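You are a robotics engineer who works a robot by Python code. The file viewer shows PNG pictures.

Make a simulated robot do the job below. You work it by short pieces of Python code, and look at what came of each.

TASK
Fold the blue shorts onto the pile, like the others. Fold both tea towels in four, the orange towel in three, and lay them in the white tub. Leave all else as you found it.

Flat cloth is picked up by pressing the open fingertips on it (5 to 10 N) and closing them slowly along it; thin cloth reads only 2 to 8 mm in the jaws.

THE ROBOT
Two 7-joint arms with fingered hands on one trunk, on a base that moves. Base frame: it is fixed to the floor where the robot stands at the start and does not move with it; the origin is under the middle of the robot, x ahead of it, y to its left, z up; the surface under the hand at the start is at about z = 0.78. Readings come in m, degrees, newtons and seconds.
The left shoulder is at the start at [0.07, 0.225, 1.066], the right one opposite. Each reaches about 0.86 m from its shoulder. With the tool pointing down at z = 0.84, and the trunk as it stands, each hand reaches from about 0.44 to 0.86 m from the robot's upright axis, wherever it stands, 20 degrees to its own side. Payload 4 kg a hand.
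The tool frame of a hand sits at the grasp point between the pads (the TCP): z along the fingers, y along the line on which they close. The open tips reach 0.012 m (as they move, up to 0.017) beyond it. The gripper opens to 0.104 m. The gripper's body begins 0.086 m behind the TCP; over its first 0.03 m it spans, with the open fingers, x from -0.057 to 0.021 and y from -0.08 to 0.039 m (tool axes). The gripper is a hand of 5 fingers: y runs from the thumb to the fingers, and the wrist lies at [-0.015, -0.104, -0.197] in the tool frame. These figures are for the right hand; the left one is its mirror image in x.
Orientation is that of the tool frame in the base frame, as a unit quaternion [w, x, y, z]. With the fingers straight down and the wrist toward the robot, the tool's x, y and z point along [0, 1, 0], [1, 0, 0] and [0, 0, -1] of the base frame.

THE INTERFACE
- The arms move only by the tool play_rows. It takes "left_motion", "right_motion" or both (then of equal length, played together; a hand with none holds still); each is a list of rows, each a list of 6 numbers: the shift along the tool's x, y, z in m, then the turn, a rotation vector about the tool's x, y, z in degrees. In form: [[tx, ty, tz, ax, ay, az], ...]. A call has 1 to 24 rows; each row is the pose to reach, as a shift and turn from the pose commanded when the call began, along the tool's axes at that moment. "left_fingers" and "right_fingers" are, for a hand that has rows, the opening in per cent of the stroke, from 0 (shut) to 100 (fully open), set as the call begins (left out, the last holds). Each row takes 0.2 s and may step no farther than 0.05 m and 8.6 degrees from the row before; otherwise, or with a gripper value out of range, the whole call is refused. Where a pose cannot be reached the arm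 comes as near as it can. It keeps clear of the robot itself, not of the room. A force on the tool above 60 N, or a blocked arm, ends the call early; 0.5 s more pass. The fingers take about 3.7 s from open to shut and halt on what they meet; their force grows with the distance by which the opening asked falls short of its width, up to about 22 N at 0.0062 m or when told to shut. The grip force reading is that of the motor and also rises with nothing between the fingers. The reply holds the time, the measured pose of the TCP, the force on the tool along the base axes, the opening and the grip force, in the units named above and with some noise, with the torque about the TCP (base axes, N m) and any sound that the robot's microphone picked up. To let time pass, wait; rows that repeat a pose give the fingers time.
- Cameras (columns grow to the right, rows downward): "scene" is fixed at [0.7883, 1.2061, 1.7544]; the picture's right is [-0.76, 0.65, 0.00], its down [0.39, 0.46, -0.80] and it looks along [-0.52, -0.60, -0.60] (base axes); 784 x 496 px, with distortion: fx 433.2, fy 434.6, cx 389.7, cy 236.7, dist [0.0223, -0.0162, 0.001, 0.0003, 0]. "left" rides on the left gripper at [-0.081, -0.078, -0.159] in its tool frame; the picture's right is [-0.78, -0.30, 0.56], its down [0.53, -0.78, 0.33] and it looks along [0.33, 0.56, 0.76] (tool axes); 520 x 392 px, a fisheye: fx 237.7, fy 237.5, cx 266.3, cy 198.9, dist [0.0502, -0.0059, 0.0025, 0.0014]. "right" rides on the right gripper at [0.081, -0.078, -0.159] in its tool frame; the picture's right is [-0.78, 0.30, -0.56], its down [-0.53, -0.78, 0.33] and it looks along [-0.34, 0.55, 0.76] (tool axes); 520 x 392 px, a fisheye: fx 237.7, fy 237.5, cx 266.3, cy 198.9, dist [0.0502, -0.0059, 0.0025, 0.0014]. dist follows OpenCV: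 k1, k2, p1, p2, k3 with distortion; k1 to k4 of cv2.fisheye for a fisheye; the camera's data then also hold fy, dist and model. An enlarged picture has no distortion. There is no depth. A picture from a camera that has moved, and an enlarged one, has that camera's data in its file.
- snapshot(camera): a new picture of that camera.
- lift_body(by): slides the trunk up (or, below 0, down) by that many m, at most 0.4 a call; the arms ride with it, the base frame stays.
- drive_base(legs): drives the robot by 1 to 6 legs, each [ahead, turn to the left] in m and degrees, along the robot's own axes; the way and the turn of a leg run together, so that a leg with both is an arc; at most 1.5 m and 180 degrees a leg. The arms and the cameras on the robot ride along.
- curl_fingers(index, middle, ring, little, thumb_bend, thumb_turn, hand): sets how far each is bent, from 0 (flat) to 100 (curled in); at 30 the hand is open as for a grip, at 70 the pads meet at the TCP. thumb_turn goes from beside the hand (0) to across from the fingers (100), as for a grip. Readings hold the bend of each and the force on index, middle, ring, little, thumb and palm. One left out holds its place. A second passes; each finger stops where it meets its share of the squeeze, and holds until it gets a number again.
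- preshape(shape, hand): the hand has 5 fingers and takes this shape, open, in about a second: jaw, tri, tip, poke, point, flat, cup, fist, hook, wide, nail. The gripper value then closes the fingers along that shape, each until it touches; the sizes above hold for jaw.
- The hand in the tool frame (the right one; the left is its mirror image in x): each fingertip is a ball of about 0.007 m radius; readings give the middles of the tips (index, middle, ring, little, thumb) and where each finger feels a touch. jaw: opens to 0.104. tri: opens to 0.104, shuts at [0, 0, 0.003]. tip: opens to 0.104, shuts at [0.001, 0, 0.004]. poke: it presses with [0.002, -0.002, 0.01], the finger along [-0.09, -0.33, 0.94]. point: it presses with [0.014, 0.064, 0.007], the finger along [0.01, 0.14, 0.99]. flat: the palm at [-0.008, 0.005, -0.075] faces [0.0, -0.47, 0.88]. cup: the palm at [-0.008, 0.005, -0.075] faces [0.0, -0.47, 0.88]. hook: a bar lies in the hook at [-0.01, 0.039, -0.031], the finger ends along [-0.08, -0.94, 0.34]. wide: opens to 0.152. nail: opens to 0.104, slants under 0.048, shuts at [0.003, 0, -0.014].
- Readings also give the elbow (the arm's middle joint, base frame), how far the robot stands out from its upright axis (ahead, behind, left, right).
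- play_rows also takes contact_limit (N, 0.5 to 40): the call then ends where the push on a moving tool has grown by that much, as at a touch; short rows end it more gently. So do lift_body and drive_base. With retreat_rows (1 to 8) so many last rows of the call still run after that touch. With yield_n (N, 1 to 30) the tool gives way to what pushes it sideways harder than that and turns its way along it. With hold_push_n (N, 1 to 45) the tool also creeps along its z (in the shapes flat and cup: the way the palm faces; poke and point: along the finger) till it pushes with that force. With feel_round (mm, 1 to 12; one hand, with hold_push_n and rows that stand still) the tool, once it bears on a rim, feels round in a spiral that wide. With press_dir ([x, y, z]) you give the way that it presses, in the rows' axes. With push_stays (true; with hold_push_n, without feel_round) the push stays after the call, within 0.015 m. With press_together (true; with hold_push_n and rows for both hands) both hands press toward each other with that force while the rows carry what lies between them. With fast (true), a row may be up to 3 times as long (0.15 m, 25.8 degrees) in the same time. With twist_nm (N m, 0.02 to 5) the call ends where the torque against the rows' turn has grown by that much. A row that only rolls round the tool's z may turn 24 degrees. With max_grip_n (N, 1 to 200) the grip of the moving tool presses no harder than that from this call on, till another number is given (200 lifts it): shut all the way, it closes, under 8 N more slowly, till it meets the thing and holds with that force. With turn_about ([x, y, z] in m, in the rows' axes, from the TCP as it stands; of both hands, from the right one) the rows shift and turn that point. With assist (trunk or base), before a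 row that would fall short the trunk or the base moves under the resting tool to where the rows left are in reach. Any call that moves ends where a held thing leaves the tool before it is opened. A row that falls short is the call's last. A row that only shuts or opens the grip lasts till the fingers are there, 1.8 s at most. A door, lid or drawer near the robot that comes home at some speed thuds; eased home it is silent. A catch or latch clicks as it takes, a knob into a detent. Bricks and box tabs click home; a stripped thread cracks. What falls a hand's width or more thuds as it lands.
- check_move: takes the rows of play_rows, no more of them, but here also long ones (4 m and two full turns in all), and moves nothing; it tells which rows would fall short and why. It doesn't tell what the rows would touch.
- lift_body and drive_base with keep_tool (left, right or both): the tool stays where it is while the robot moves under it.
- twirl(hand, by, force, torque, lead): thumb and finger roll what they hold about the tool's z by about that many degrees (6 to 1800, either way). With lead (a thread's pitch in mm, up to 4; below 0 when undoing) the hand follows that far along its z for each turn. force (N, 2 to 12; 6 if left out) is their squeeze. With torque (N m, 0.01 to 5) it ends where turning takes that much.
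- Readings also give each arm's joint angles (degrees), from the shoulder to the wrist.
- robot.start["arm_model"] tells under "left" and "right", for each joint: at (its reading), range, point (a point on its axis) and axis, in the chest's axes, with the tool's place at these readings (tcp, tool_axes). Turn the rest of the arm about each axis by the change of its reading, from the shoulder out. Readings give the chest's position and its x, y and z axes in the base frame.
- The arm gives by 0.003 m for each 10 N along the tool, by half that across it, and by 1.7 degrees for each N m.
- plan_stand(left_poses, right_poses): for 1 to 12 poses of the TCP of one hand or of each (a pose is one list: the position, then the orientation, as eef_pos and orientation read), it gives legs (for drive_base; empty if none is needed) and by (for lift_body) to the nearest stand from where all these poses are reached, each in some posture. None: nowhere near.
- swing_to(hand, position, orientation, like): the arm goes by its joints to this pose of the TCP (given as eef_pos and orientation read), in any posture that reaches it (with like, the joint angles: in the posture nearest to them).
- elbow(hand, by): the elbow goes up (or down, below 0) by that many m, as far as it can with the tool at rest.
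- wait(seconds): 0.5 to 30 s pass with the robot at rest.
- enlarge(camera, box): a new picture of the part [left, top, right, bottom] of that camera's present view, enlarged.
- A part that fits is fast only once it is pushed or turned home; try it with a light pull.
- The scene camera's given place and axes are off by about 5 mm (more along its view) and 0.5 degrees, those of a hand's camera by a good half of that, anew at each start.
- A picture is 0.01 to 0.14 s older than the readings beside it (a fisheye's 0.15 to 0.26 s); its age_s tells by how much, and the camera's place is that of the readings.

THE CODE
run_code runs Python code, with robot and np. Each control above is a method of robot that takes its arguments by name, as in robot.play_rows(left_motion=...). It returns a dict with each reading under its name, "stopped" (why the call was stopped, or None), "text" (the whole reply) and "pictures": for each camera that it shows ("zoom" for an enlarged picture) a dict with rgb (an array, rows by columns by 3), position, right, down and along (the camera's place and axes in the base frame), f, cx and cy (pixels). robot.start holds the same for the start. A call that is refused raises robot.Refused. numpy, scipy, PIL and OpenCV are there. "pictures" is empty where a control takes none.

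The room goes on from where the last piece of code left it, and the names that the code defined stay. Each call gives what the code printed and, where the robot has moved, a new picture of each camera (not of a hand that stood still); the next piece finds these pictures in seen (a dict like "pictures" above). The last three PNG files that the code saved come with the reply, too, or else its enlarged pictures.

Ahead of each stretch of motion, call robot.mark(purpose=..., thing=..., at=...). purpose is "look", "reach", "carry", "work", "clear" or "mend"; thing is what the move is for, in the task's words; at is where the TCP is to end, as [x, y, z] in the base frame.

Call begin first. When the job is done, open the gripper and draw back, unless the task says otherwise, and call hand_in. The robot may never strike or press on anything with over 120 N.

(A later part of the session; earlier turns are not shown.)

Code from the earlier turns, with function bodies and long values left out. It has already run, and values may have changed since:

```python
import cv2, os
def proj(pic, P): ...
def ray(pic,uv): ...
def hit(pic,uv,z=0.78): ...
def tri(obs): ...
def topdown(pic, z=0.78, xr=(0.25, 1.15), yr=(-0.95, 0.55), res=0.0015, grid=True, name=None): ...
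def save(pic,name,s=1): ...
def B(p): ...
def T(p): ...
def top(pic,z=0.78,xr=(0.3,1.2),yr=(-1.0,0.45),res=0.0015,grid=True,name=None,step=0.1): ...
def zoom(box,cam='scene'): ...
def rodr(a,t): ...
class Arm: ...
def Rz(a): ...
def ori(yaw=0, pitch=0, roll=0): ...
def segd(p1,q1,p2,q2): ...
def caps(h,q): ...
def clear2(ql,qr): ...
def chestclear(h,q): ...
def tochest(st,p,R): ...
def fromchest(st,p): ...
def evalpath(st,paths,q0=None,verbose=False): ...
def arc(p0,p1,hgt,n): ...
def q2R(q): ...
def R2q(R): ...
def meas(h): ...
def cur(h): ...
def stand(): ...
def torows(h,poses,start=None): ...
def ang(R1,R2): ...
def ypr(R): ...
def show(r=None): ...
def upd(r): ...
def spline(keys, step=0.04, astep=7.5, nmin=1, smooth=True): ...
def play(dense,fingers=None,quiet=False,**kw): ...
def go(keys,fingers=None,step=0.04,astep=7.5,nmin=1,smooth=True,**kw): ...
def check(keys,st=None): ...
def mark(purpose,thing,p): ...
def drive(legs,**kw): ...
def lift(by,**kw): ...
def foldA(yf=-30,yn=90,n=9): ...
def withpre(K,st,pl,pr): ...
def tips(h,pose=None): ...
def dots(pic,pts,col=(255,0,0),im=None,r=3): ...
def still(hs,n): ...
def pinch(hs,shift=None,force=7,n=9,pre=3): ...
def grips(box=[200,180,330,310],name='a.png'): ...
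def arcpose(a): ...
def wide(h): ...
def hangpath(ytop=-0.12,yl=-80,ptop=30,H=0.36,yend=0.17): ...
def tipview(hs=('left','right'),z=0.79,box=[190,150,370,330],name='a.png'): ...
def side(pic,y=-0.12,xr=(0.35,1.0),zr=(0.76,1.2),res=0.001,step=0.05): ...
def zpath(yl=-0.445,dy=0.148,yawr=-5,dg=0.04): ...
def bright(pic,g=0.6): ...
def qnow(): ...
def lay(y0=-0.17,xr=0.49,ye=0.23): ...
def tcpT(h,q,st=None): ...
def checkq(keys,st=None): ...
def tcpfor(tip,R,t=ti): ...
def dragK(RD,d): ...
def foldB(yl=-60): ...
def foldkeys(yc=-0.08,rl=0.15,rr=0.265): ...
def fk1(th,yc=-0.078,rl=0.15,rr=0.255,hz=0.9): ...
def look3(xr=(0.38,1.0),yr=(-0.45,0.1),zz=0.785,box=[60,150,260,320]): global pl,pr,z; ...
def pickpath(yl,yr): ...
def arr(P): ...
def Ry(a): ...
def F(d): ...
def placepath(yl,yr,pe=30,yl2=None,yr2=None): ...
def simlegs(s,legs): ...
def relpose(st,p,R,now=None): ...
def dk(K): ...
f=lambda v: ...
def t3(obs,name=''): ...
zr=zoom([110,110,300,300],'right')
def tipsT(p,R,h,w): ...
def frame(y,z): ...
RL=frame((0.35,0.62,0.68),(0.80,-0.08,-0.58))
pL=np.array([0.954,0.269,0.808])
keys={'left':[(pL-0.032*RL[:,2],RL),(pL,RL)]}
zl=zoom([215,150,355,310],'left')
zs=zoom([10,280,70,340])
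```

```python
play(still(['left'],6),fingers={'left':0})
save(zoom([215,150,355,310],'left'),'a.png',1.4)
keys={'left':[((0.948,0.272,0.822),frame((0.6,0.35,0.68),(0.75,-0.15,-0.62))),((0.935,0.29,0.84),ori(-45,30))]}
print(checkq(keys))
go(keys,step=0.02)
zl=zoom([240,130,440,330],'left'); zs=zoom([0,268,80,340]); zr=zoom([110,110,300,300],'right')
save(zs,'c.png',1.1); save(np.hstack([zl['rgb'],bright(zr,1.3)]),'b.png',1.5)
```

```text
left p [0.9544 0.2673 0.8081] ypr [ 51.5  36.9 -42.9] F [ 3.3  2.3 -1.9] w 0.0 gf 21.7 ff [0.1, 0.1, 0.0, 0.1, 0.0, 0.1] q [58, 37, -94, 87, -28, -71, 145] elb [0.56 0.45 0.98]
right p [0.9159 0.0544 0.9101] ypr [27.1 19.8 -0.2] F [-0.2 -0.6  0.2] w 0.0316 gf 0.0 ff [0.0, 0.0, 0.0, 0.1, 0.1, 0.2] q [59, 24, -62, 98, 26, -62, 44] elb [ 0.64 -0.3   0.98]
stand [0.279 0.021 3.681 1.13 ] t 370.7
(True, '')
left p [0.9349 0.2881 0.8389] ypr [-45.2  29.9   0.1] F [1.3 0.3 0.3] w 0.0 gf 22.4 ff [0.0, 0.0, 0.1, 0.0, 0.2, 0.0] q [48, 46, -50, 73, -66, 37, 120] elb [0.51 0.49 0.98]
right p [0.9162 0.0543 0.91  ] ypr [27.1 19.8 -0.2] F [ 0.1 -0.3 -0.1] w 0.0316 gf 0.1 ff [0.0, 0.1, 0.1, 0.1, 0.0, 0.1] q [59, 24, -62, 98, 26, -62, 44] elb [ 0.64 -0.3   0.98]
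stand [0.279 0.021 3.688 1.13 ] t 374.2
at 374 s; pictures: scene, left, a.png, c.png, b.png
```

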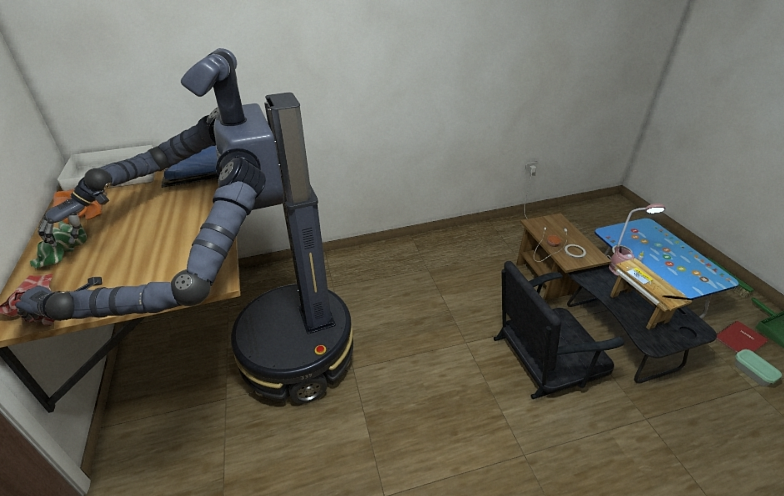

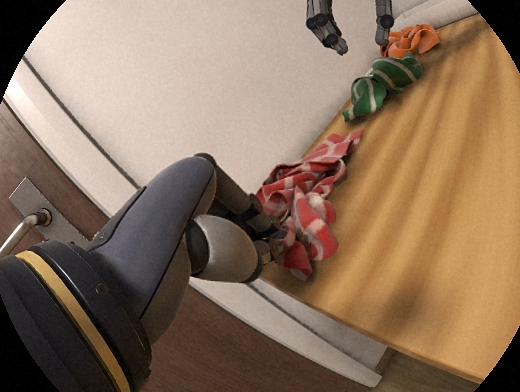

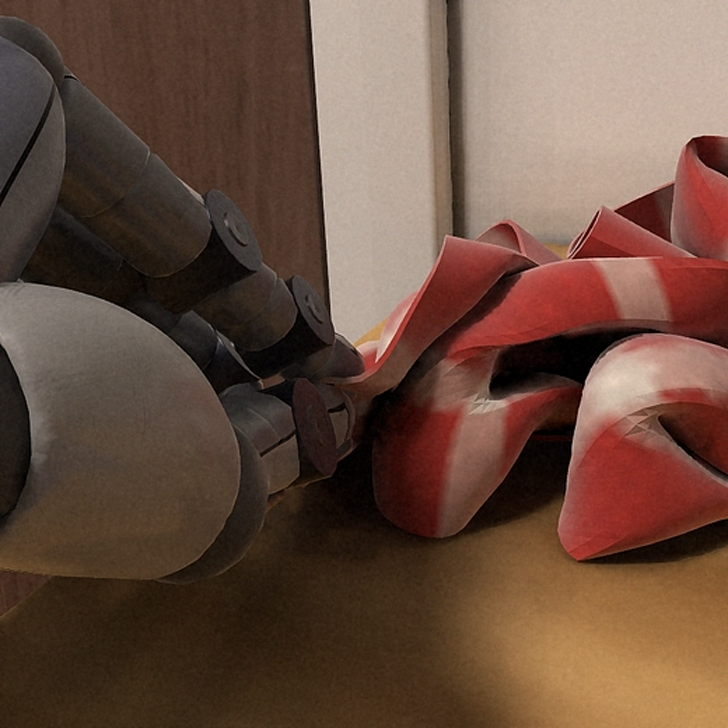

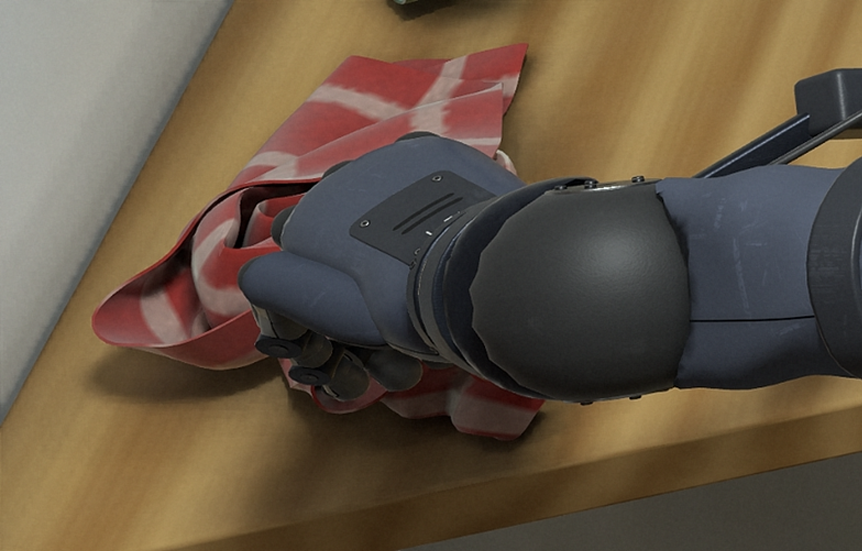

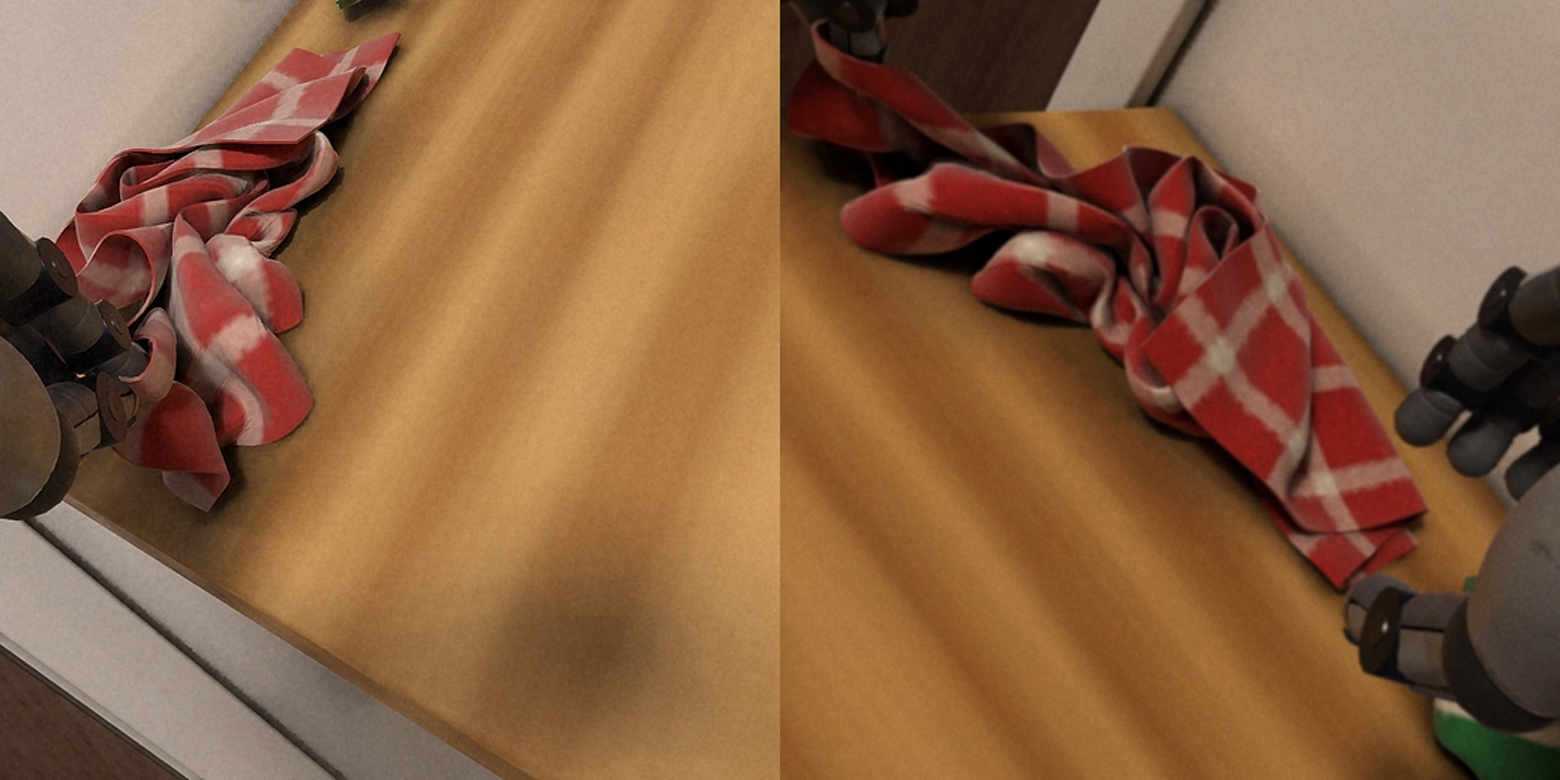

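```python
C2=t3([(zl,(300,141),1.5),(zr,(363,345),1.5)],'C2')
RR=ori(3,55); pR=np.array([0.977,0.150,0.820])
print(tipsT(pR,RR,'right',0.022).round(3)); print('wrist',(pR+RR@np.array([-0.015,-0.104,-0.197])).round(3))
keys={'right':[((0.925,0.12,0.865),ori(12,42)),((0.945,0.150,0.828),RR)]}
print(checkq({'right':keys['right']+[(pR,RR)]}))
go(keys,fingers={'right':24},step=0.025)
zr=zoom([170,170,310,310],'right'); zl=zoom([290,120,390,220],'left')
save(np.hstack([zl['rgb'],bright(zr,1.3)]),'b.png',1.6)
```

```text
C2 [0.9638 0.1554 0.8152] [0.0062 0.0062]
[[0.99  0.157 0.832]
 [0.991 0.14  0.832]
 [0.989 0.124 0.836]
 [0.979 0.108 0.844]
 [0.969 0.15  0.803]]
wrist [0.757 0.123 0.848]
(True, '')
left p [0.935  0.2886 0.839 ] ypr [-44.9  29.9  -0.1] F [ 2.3 -0.1  0.4] w 0.0 gf 22.2 ff [0.0, 0.0, 0.1, 0.0, 0.1, 0.0] q [48, 46, -50, 73, -66, 37, 120] elb [0.51 0.49 0.98]
right p [0.9456 0.1497 0.8283] ypr [ 3.3 54.8 -0.2] F [ 1.7 -2.3  0.5] w 0.0228 gf 0.1 ff [0.0, 0.0, 0.1, 0.0, 0.0, 0.0] q [43, -2, -72, 67, -54, -64, 96] elb [ 0.59 -0.15  0.89]
stand [0.279 0.021 3.686 1.13 ] t 375.9
at 376 s; pictures: scene, right, b.png
```

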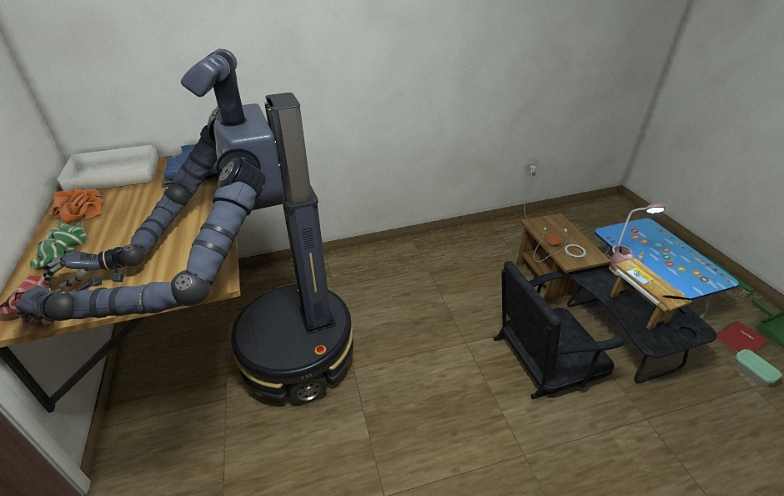

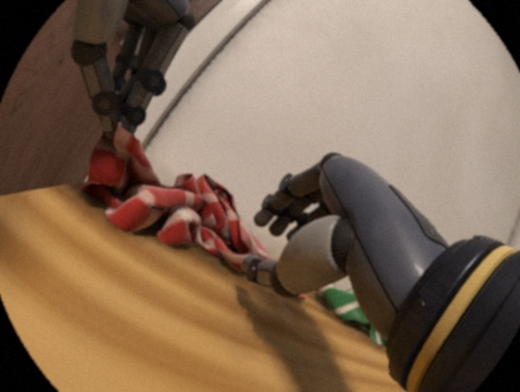

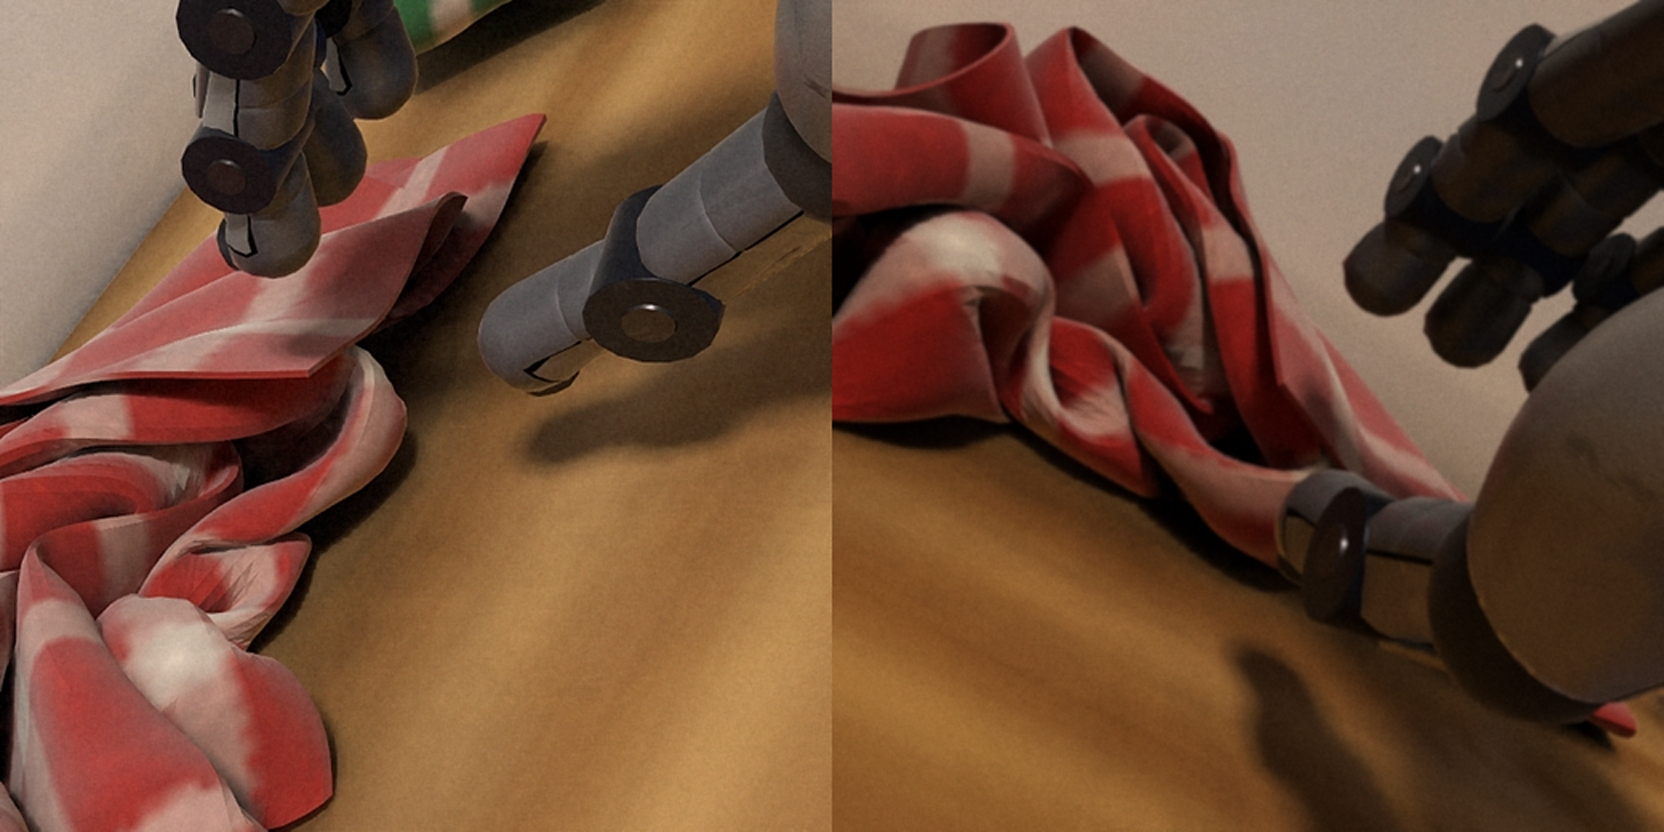

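```python
C2=t3([(zl,(310,376),1.6),(zr,(450,387),1.6)],'C2')
t3([(zl,(268,235),1.6),(zr,(553,272),1.6)],'index ball'); print(tips('right')[[0,4]])
t3([(zl,(370,380),1.6),(zr,(490,478),1.6)],'roll top')
t3([(zl,(130,372),1.6),(zr,(425,245),1.6)],'E stripe')
t3([(zl,(110,415),1.6),(zr,(395,255),1.6)],'band stripe')
t3([(zl,(365,330),1.6),(zr,(515,455),1.6)],'edge2 stripe')
```

```text
C2 [0.9575 0.161  0.8186] [0.0006 0.0006]
index ball [0.9489 0.1603 0.8434] [0.0003 0.0003]
[[0.9599 0.157  0.8427]
 [0.9358 0.1491 0.8096]]
roll top [0.9615 0.1464 0.8073] [0.0022 0.0022]
E stripe [0.9776 0.1723 0.8335] [0.0001 0.0001]
band stripe [0.9857 0.1742 0.828 ] [0.0006 0.0006]
edge2 stripe [0.9583 0.1453 0.8144] [0.0007 0.0007]
at 376 s; pictures: none, as the robot has not moved
```

```python
keys={'right':[((0.96,0.154,0.8255),RR),((0.978,0.154,0.8255),RR)]}
go(keys,step=0.012,quiet=True)
a=np.hstack([zoom([290,120,390,220],'left')['rgb'],bright(zoom([190,190,310,310],'right'),1.3)]); save(a,'a.png',1.5)
play(still(['right'],5),fingers={'right':0})
zr=zoom([190,190,310,310],'right'); zl=zoom([290,120,390,220],'left')
save(np.hstack([zl['rgb'],bright(zr,1.3)]),'b.png',1.5)
```

```text
left p [0.9354 0.2887 0.8397] ypr [-44.9  30.1   0. ] F [ 3.6  2.3 -0.9] w 0.0 gf 21.8 ff [0.1, 0.0, 0.1, 0.1, 0.0, 0.1] q [48, 46, -50, 73, -66, 37, 120] elb [0.51 0.49 0.98]
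right p [0.9784 0.1531 0.8256] ypr [ 3.3 54.8 -0.2] F [ 2.  -1.6 -0.6] w 0.0 gf 21.7 ff [0.0, 0.1, 0.0, 0.0, 0.0, 0.0] q [49, -4, -77, 57, -50, -62, 102] elb [ 0.61 -0.14  0.92]
stand [0.279 0.021 3.681 1.13 ] t 379.9
at 380 s; pictures: scene, right, a.png, b.png
```

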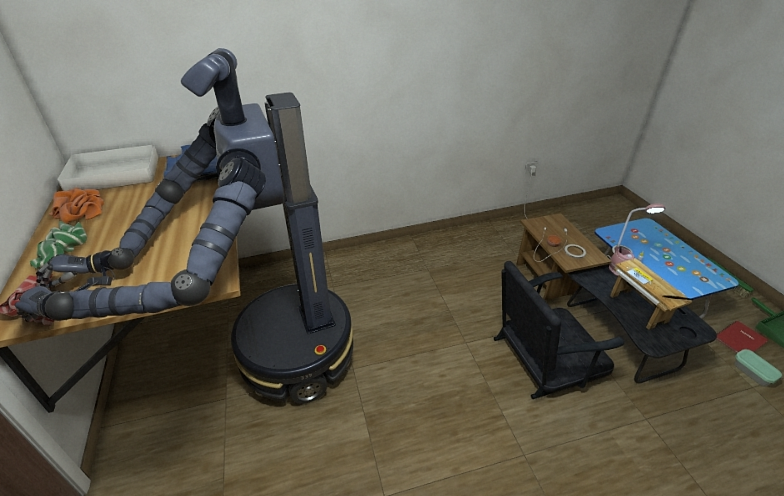

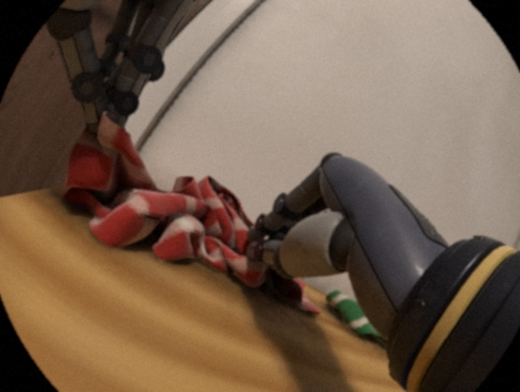

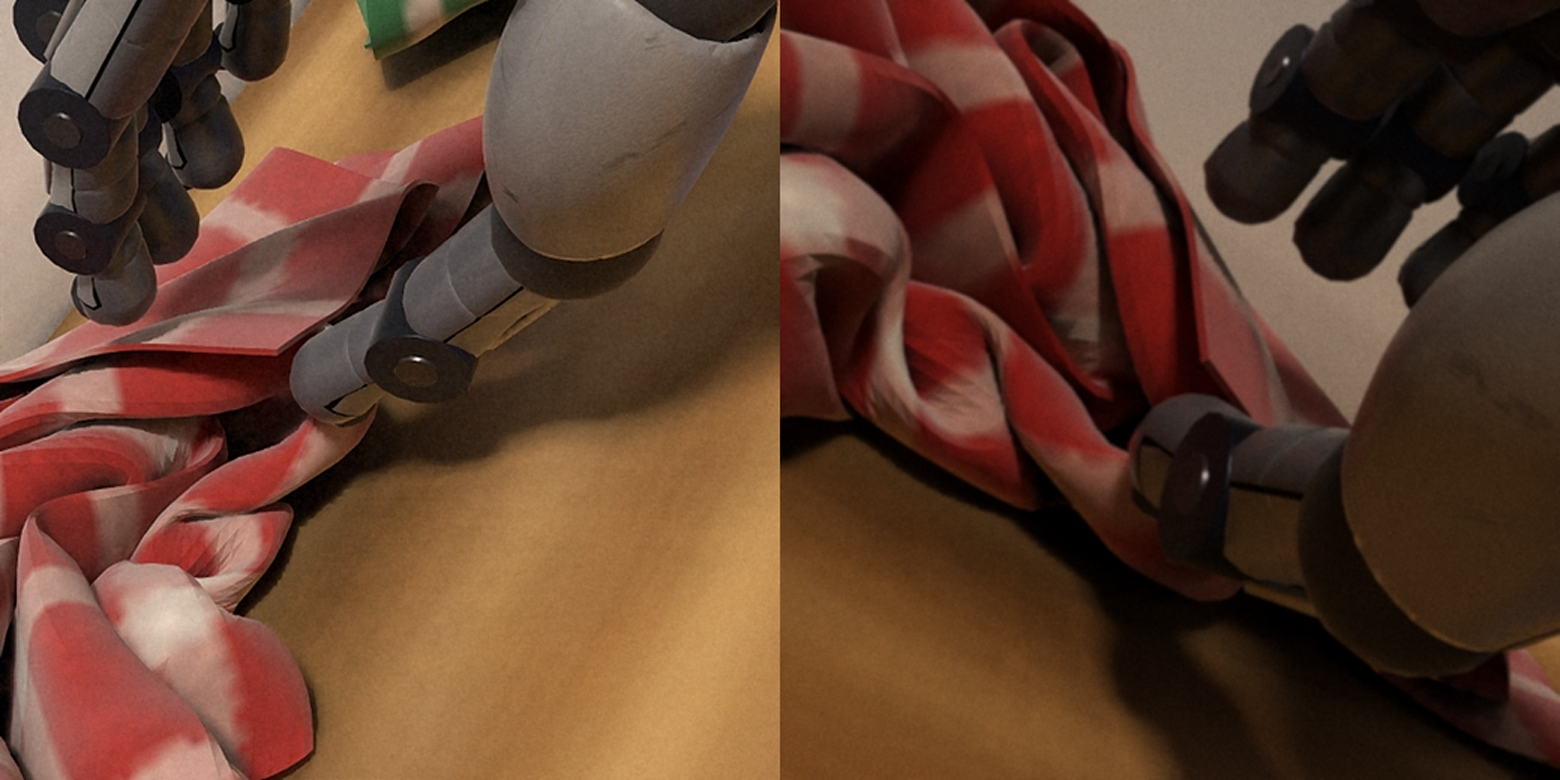

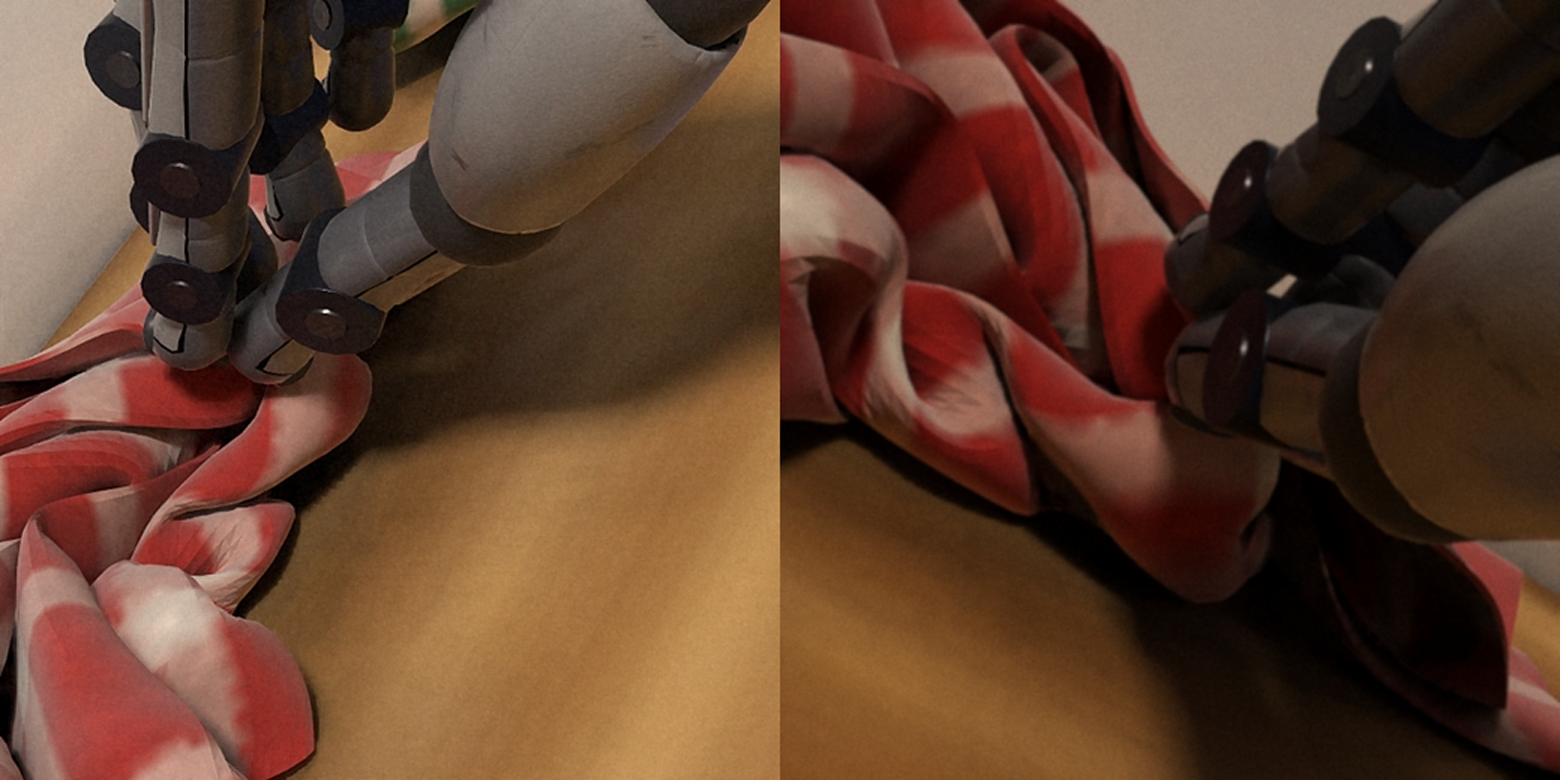

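```python
mark('work','red tea towel',(0.80,-0.25,1.25))
keys={'right':[((0.968,0.145,0.865),ori(5,48))]}
go(keys,step=0.015)
zr=zoom([170,190,330,350],'right'); zl=zoom([280,90,400,210],'left')
save(np.hstack([zl['rgb'],bright(zr,1.3)]),'b.png',1.5)
```

```text
left p [0.9352 0.2885 0.8398] ypr [-44.9  30.1   0. ] F [ 3.6  2.1 -1.2] w 0.0 gf 22.2 ff [0.1, 0.1, 0.0, 0.0, 0.1, 0.0] q [48, 46, -50, 73, -66, 37, 120] elb [0.51 0.49 0.98]
right p [0.9684 0.1437 0.8654] ypr [ 4.8 48.  -0. ] F [ 1.4 -0.4  0.3] w 0.0 gf 21.8 ff [0.1, 0.1, 0.0, 0.0, 0.0, 0.0] q [53, 2, -76, 72, -33, -65, 88] elb [ 0.63 -0.17  0.94]
stand [0.279 0.021 3.681 1.13 ] t 381.0
at 381 s; pictures: scene, right, b.png
```

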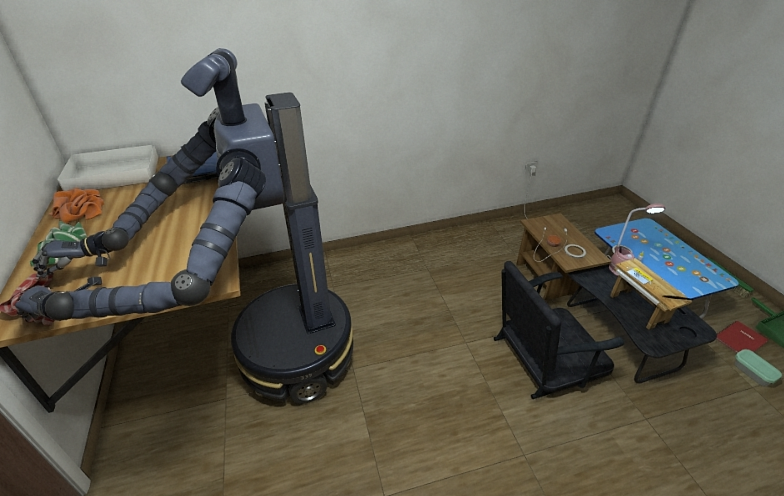

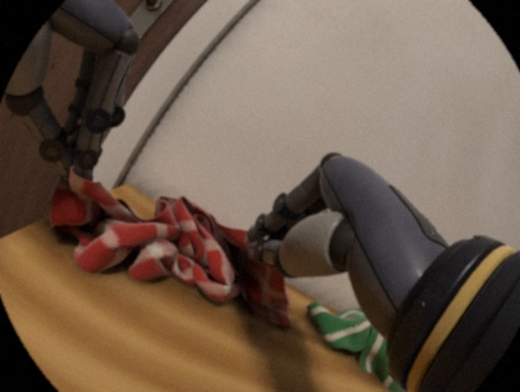

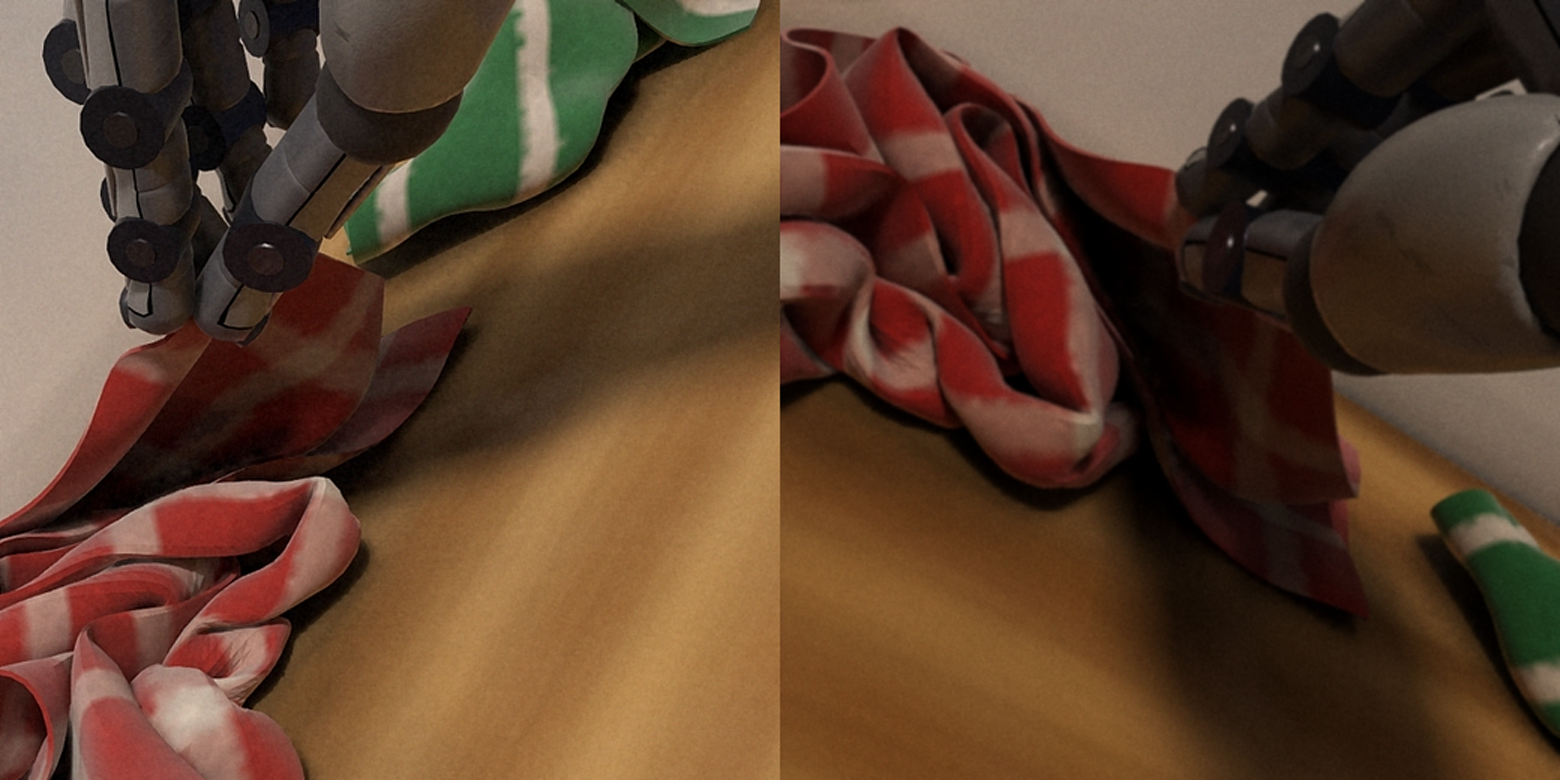

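```python
keys={'left':[((0.89,0.29,0.95),ori(-38,30,-5)),((0.82,0.275,1.08),ori(-25,30,-12)),((0.78,0.23,1.21),ori(-12,32,-20))],
      'right':[((0.91,0.09,0.97),ori(8,40,5)),((0.82,-0.03,1.09),ori(10,35,12)),((0.78,-0.17,1.21),ori(12,32,20))]}
print(checkq(keys)); QN=qnow(); print(F(evalpath(stand(),arr(spline(keys,0.1,15)),verbose=True)))
```

```text
(False, 'left hand would fall short: row 3 (row 3: joint 6, 7 at its end (1 is at the shoulder); short by 0.092 m and 8.0 degrees; another posture ')
0 left [ 64.  59. -71.  87. -58.  28. 134.] 0.0 [0.49 0.53 1.06]
0 right [ 53.  11. -67.  95. -19. -70.  72.] 0.0001 [ 0.63 -0.23  0.94]
1 left [ 78.  67. -81.  99. -65.  25. 153.] 0.0001 [0.46 0.55 1.1 ]
1 right [ 54.  19. -59. 112.  -4. -77.  63.] 0.0001 [ 0.63 -0.27  0.95]
2 left [ 113.   71. -114.  109.  -67.   19.  171.] 0.0002 [0.43 0.56 1.17]
2 right [ 56.  28. -51. 126.  10. -83.  60.] 0.0001 [ 0.63 -0.32  0.97]
3 left [ 148.   67. -146.  114.  -52.   14.  171.] 0.0095 [0.4  0.55 1.24]
3 right [ 60.  40. -41. 134.  30. -84.  60.] 0.0002 [ 0.61 -0.38  1.01]
4 left [ 155.   65. -146.  113.  -43.   18.  171.] 0.0329 [0.39 0.55 1.26]
4 right [ 64.  54. -30. 134.  53. -78.  57.] 0.0002 [ 0.57 -0.45  1.06]
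5 left [ 161.   60. -146.  111.  -32.   19.  171.] 0.0539 [0.39 0.53 1.29]
5 right [ 67.  66. -21. 127.  75. -71.  48.] 0.0001 [ 0.52 -0.49  1.09]
{'err': 0.0539, 'arms': 0.114, 'chest': 0.059, 'margin': 1.0, 'elb_y': -0.49, 'elb_z': 0.94}
at 381 s; pictures: scene
```

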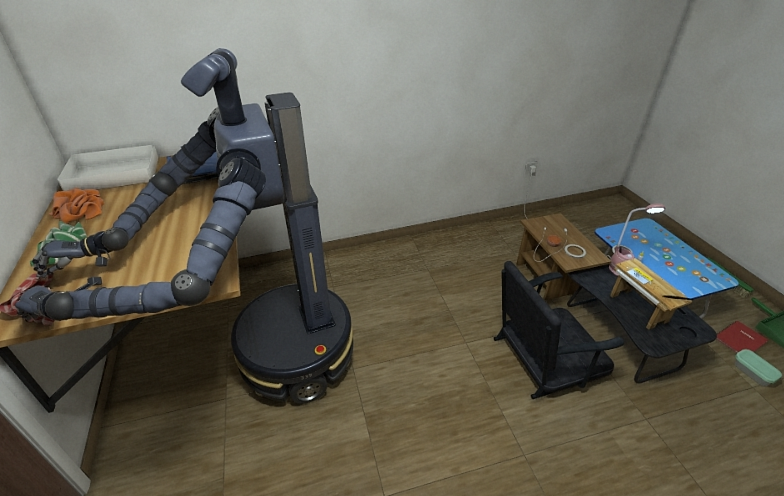

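```python
keys={'left':[((0.915,0.295,0.865),ori(-8,38,0)),((0.88,0.295,0.95),ori(0,35,0)),((0.82,0.275,1.08),ori(-5,30,-10)),((0.78,0.23,1.21),ori(-10,32,-20))],
      'right':[((0.935,0.085,0.92),ori(18,40,0)),((0.89,0.05,0.99),ori(16,38,5)),((0.82,-0.04,1.09),ori(12,35,12)),((0.78,-0.17,1.21),ori(10,32,20))]}
D=spline(keys,0.035,7)
print(len(D['left']),checkq({h:v[:24] for h,v in D.items()})); print(F(evalpath(stand(),arr({h:v[1::2] for h,v in D.items()}),verbose=True)))
```

```text
18 (True, '')
0 left [ 66.  56. -86.  85. -49.   5. 125.] 0.0001 [0.5  0.52 1.05]
0 right [ 51.   8. -70.  81. -28. -60.  80.] 0.0001 [ 0.63 -0.21  0.93]
1 left [  77.   58. -104.   97.  -26.  -21.  112.] 0.0001 [0.5  0.53 1.08]
1 right [ 51.  14. -66.  91. -19. -58.  70.] 0.0001 [ 0.62 -0.24  0.93]
2 left [ 73.  59. -97. 107. -12. -39. 100.] 0.0001 [0.5  0.53 1.07]
2 right [ 51.  20. -62. 102.  -7. -60.  62.] 0.0001 [ 0.62 -0.28  0.94]
3 left [ 76.  62. -90. 118.   5. -51.  86.] 0.0001 [0.48 0.54 1.09]
3 right [ 53.  25. -57. 113.   2. -67.  59.] 0.0001 [ 0.62 -0.31  0.95]
4 left [ 79.  68. -82. 124.  23. -50.  75.] 0.0001 [0.46 0.56 1.11]
4 right [ 55.  30. -52. 123.  11. -74.  58.] 0.0001 [ 0.62 -0.34  0.97]
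5 left [ 84.  71. -75. 127.  43. -50.  64.] 0.0001 [0.44 0.56 1.12]
5 right [ 58.  38. -45. 132.  24. -79.  59.] 0.0001 [ 0.61 -0.38  1.  ]
6 left [ 88.  72. -68. 127.  59. -51.  57.] 0.0001 [0.43 0.57 1.13]
6 right [ 63.  48. -38. 135.  40. -79.  60.] 0.0002 [ 0.59 -0.42  1.04]
7 left [ 91.  71. -62. 125.  70. -54.  53.] 0.0001 [0.44 0.56 1.14]
7 right [ 67.  59. -31. 134.  57. -74.  58.] 0.0001 [ 0.55 -0.46  1.08]
8 left [ 94.  68. -57. 123.  77. -56.  50.] 0.0001 [0.45 0.56 1.15]
8 right [ 71.  68. -26. 128.  74. -70.  51.] 0.0001 [ 0.51 -0.49  1.1 ]
{'err': 0.0002, 'arms': 0.072, 'chest': 0.049, 'margin': 9.0, 'elb_y': -0.49, 'elb_z': 0.93}
at 381 s; pictures: scene
```

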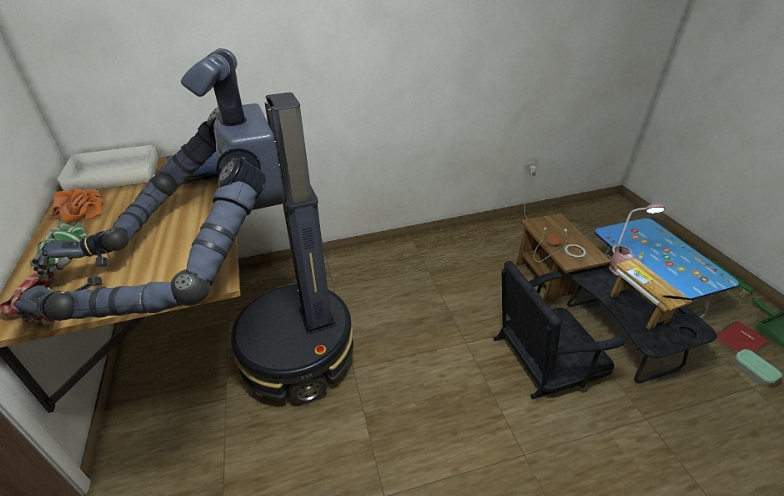

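```python
play(D)
zs=zoom([20,90,230,330]); save(zs,'c.png',1.2)
```

```text
left p [0.7809 0.2277 1.2098] ypr [-10.   32.  -19.9] F [ 3.6  2.6 -2.3] w 0.0 gf 21.6 ff [0.1, 0.1, 0.1, 0.0, 0.0, 0.1] q [78, 61, -38, 123, 73, -66, 48] elb [0.48 0.54 1.11]
right p [ 0.7796 -0.171   1.2094] ypr [ 9.9 32.1 20. ] F [0.9 0.4 1.5] w 0.0 gf 22.4 ff [0.1, 0.0, 0.0, 0.1, 0.0, 0.1] q [76, 72, -34, 128, 75, -65, 52] elb [ 0.49 -0.5   1.12]
stand [0.279 0.021 3.681 1.13 ] t 387.5
at 388 s; pictures: scene, right, left, c.png
```

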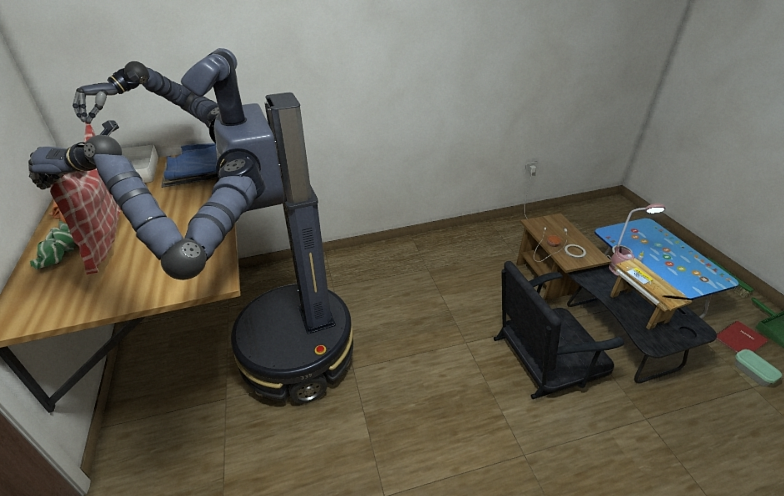

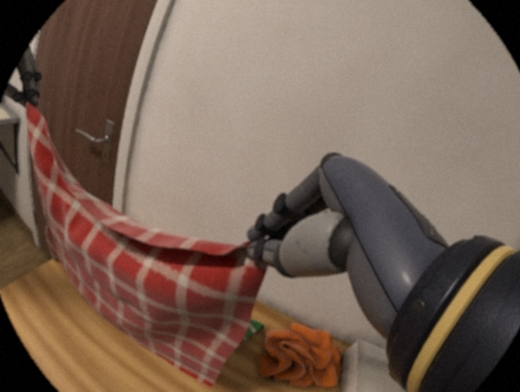

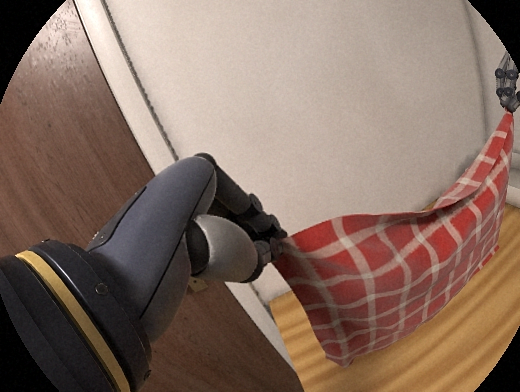

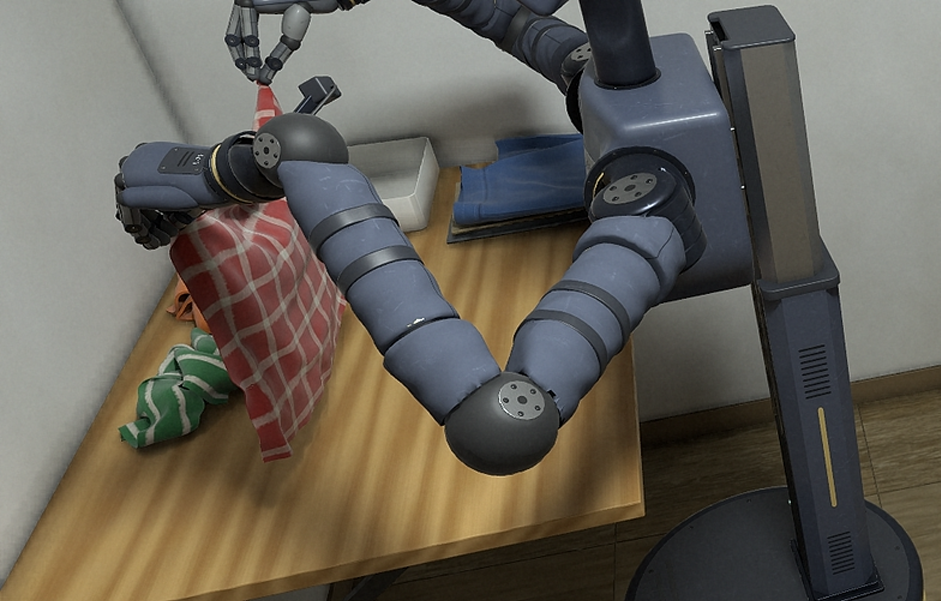

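```python
pl=robot.snapshot(camera='left')['pictures']['left']; pr=robot.snapshot(camera='right')['pictures']['right']; zs=zoom([20,90,230,330])
def front(pic,x,yr=(-0.35,0.35),zr=(0.76,1.3),res=0.001,step=0.05):
    ys=np.arange(yr[1],yr[0],-res); zs_=np.arange(zr[1],zr[0],-res)
    Z,Y=np.meshgrid(zs_,ys,indexing='ij'); P=B(np.stack([np.full_like(Y,x),Y,Z],-1))
    uv=proj(pic,P).astype(np.float32); im=cv2.remap(np.ascontiguousarray(pic['rgb']),uv[...,0],uv[...,1],cv2.INTER_CUBIC)
    ov=im.copy(); tx=[]
    for zz in np.arange(np.ceil(zr[0]/step)*step,zr[1],step):
        r=int(round((zr[1]-zz)/res)); cv2.line(ov,(0,r),(im.shape[1],r),(255,255,0),1); tx.append(('%.2f'%zz,(2,r-2)))
    for y in np.arange(np.ceil(yr[0]/step)*step,yr[1],step):
        c=int(round((yr[1]-y)/res)); cv2.line(ov,(c,0),(c,im.shape[0]),(255,255,0),1); tx.append(('%.2f'%y,(c+2,12)))
    im=cv2.addWeighted(im,0.75,ov,0.25,0)
    for t,p in tx:
        cv2.putText(im,t,p,0,0.4,(0,0,0),3); cv2.putText(im,t,p,0,0.4,(255,255,255),1)
    return im
save(np.hstack([front(pl,0.785),front(pr,0.785)]),'a.png')
save(np.hstack([pl['rgb'],pr['rgb']]),'b.png',1.6)
```

```text
at 389 s; pictures: a.png, b.png
```

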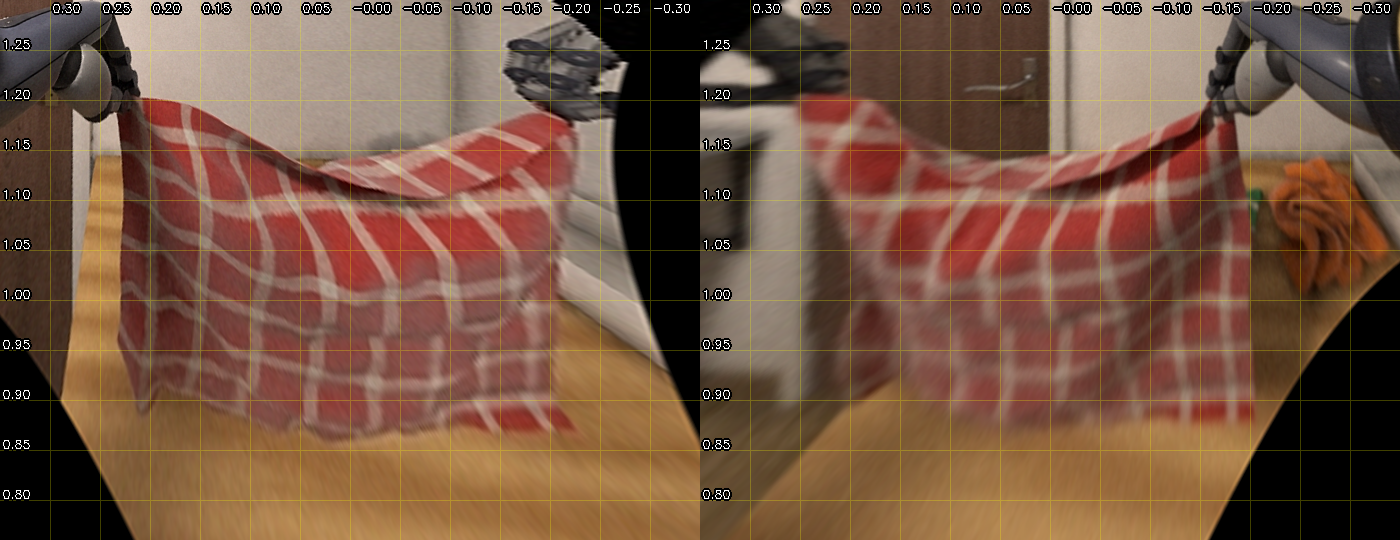

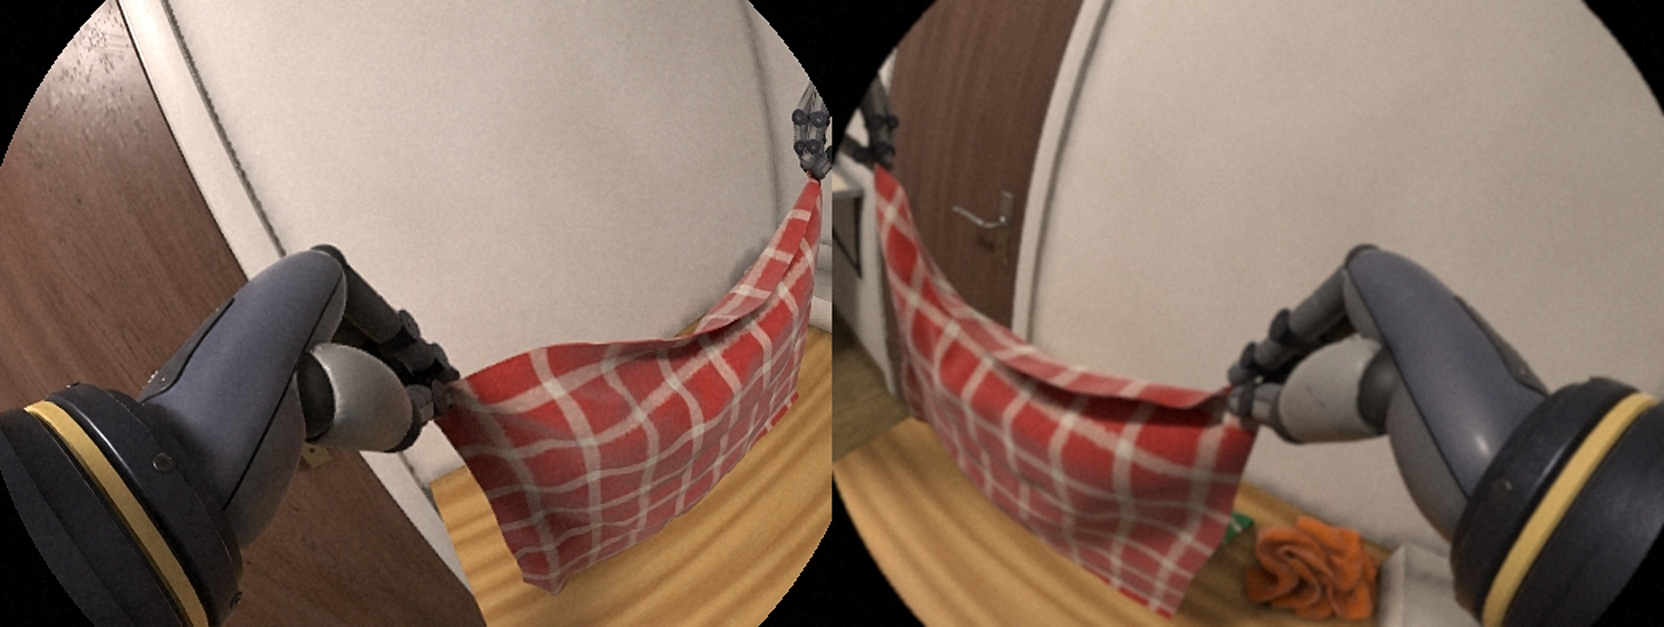

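```python
keys={'left':[((0.78,0.252,1.19),ori(-10,32,-20))],'right':[((0.78,-0.192,1.19),ori(10,32,20))]}
go(keys,step=0.01)
pl=robot.snapshot(camera='left')['pictures']['left']; pr=robot.snapshot(camera='right')['pictures']['right']; zs=zoom([20,110,160,300])
save(np.hstack([front(pl,0.785),front(pr,0.785)]),'a.png'); save(zs,'c.png')
zt=zoom([50,135,170,200]); save(zt,'b.png',1.3)
```

```text
left p [0.78   0.249  1.1903] ypr [-10.   32.1 -19.9] F [ 1.5 -2.2 -1.4] w 0.0 gf 21.6 ff [0.0, 0.0, 0.0, 0.0, 0.0, 0.0] q [73, 67, -36, 124, 75, -60, 45] elb [0.46 0.56 1.1 ]
right p [ 0.7794 -0.192   1.1903] ypr [10.  32.3 20.2] F [1.4 3.4 1.1] w 0.0 gf 22.1 ff [0.0, 0.0, 0.0, 0.0, 0.0, 0.0] q [70, 80, -33, 129, 78, -57, 49] elb [ 0.45 -0.52  1.12]
stand [0.279 0.021 3.681 1.13 ] t 390.4
at 392 s; pictures: scene, right, left, a.png, c.png, b.png
```

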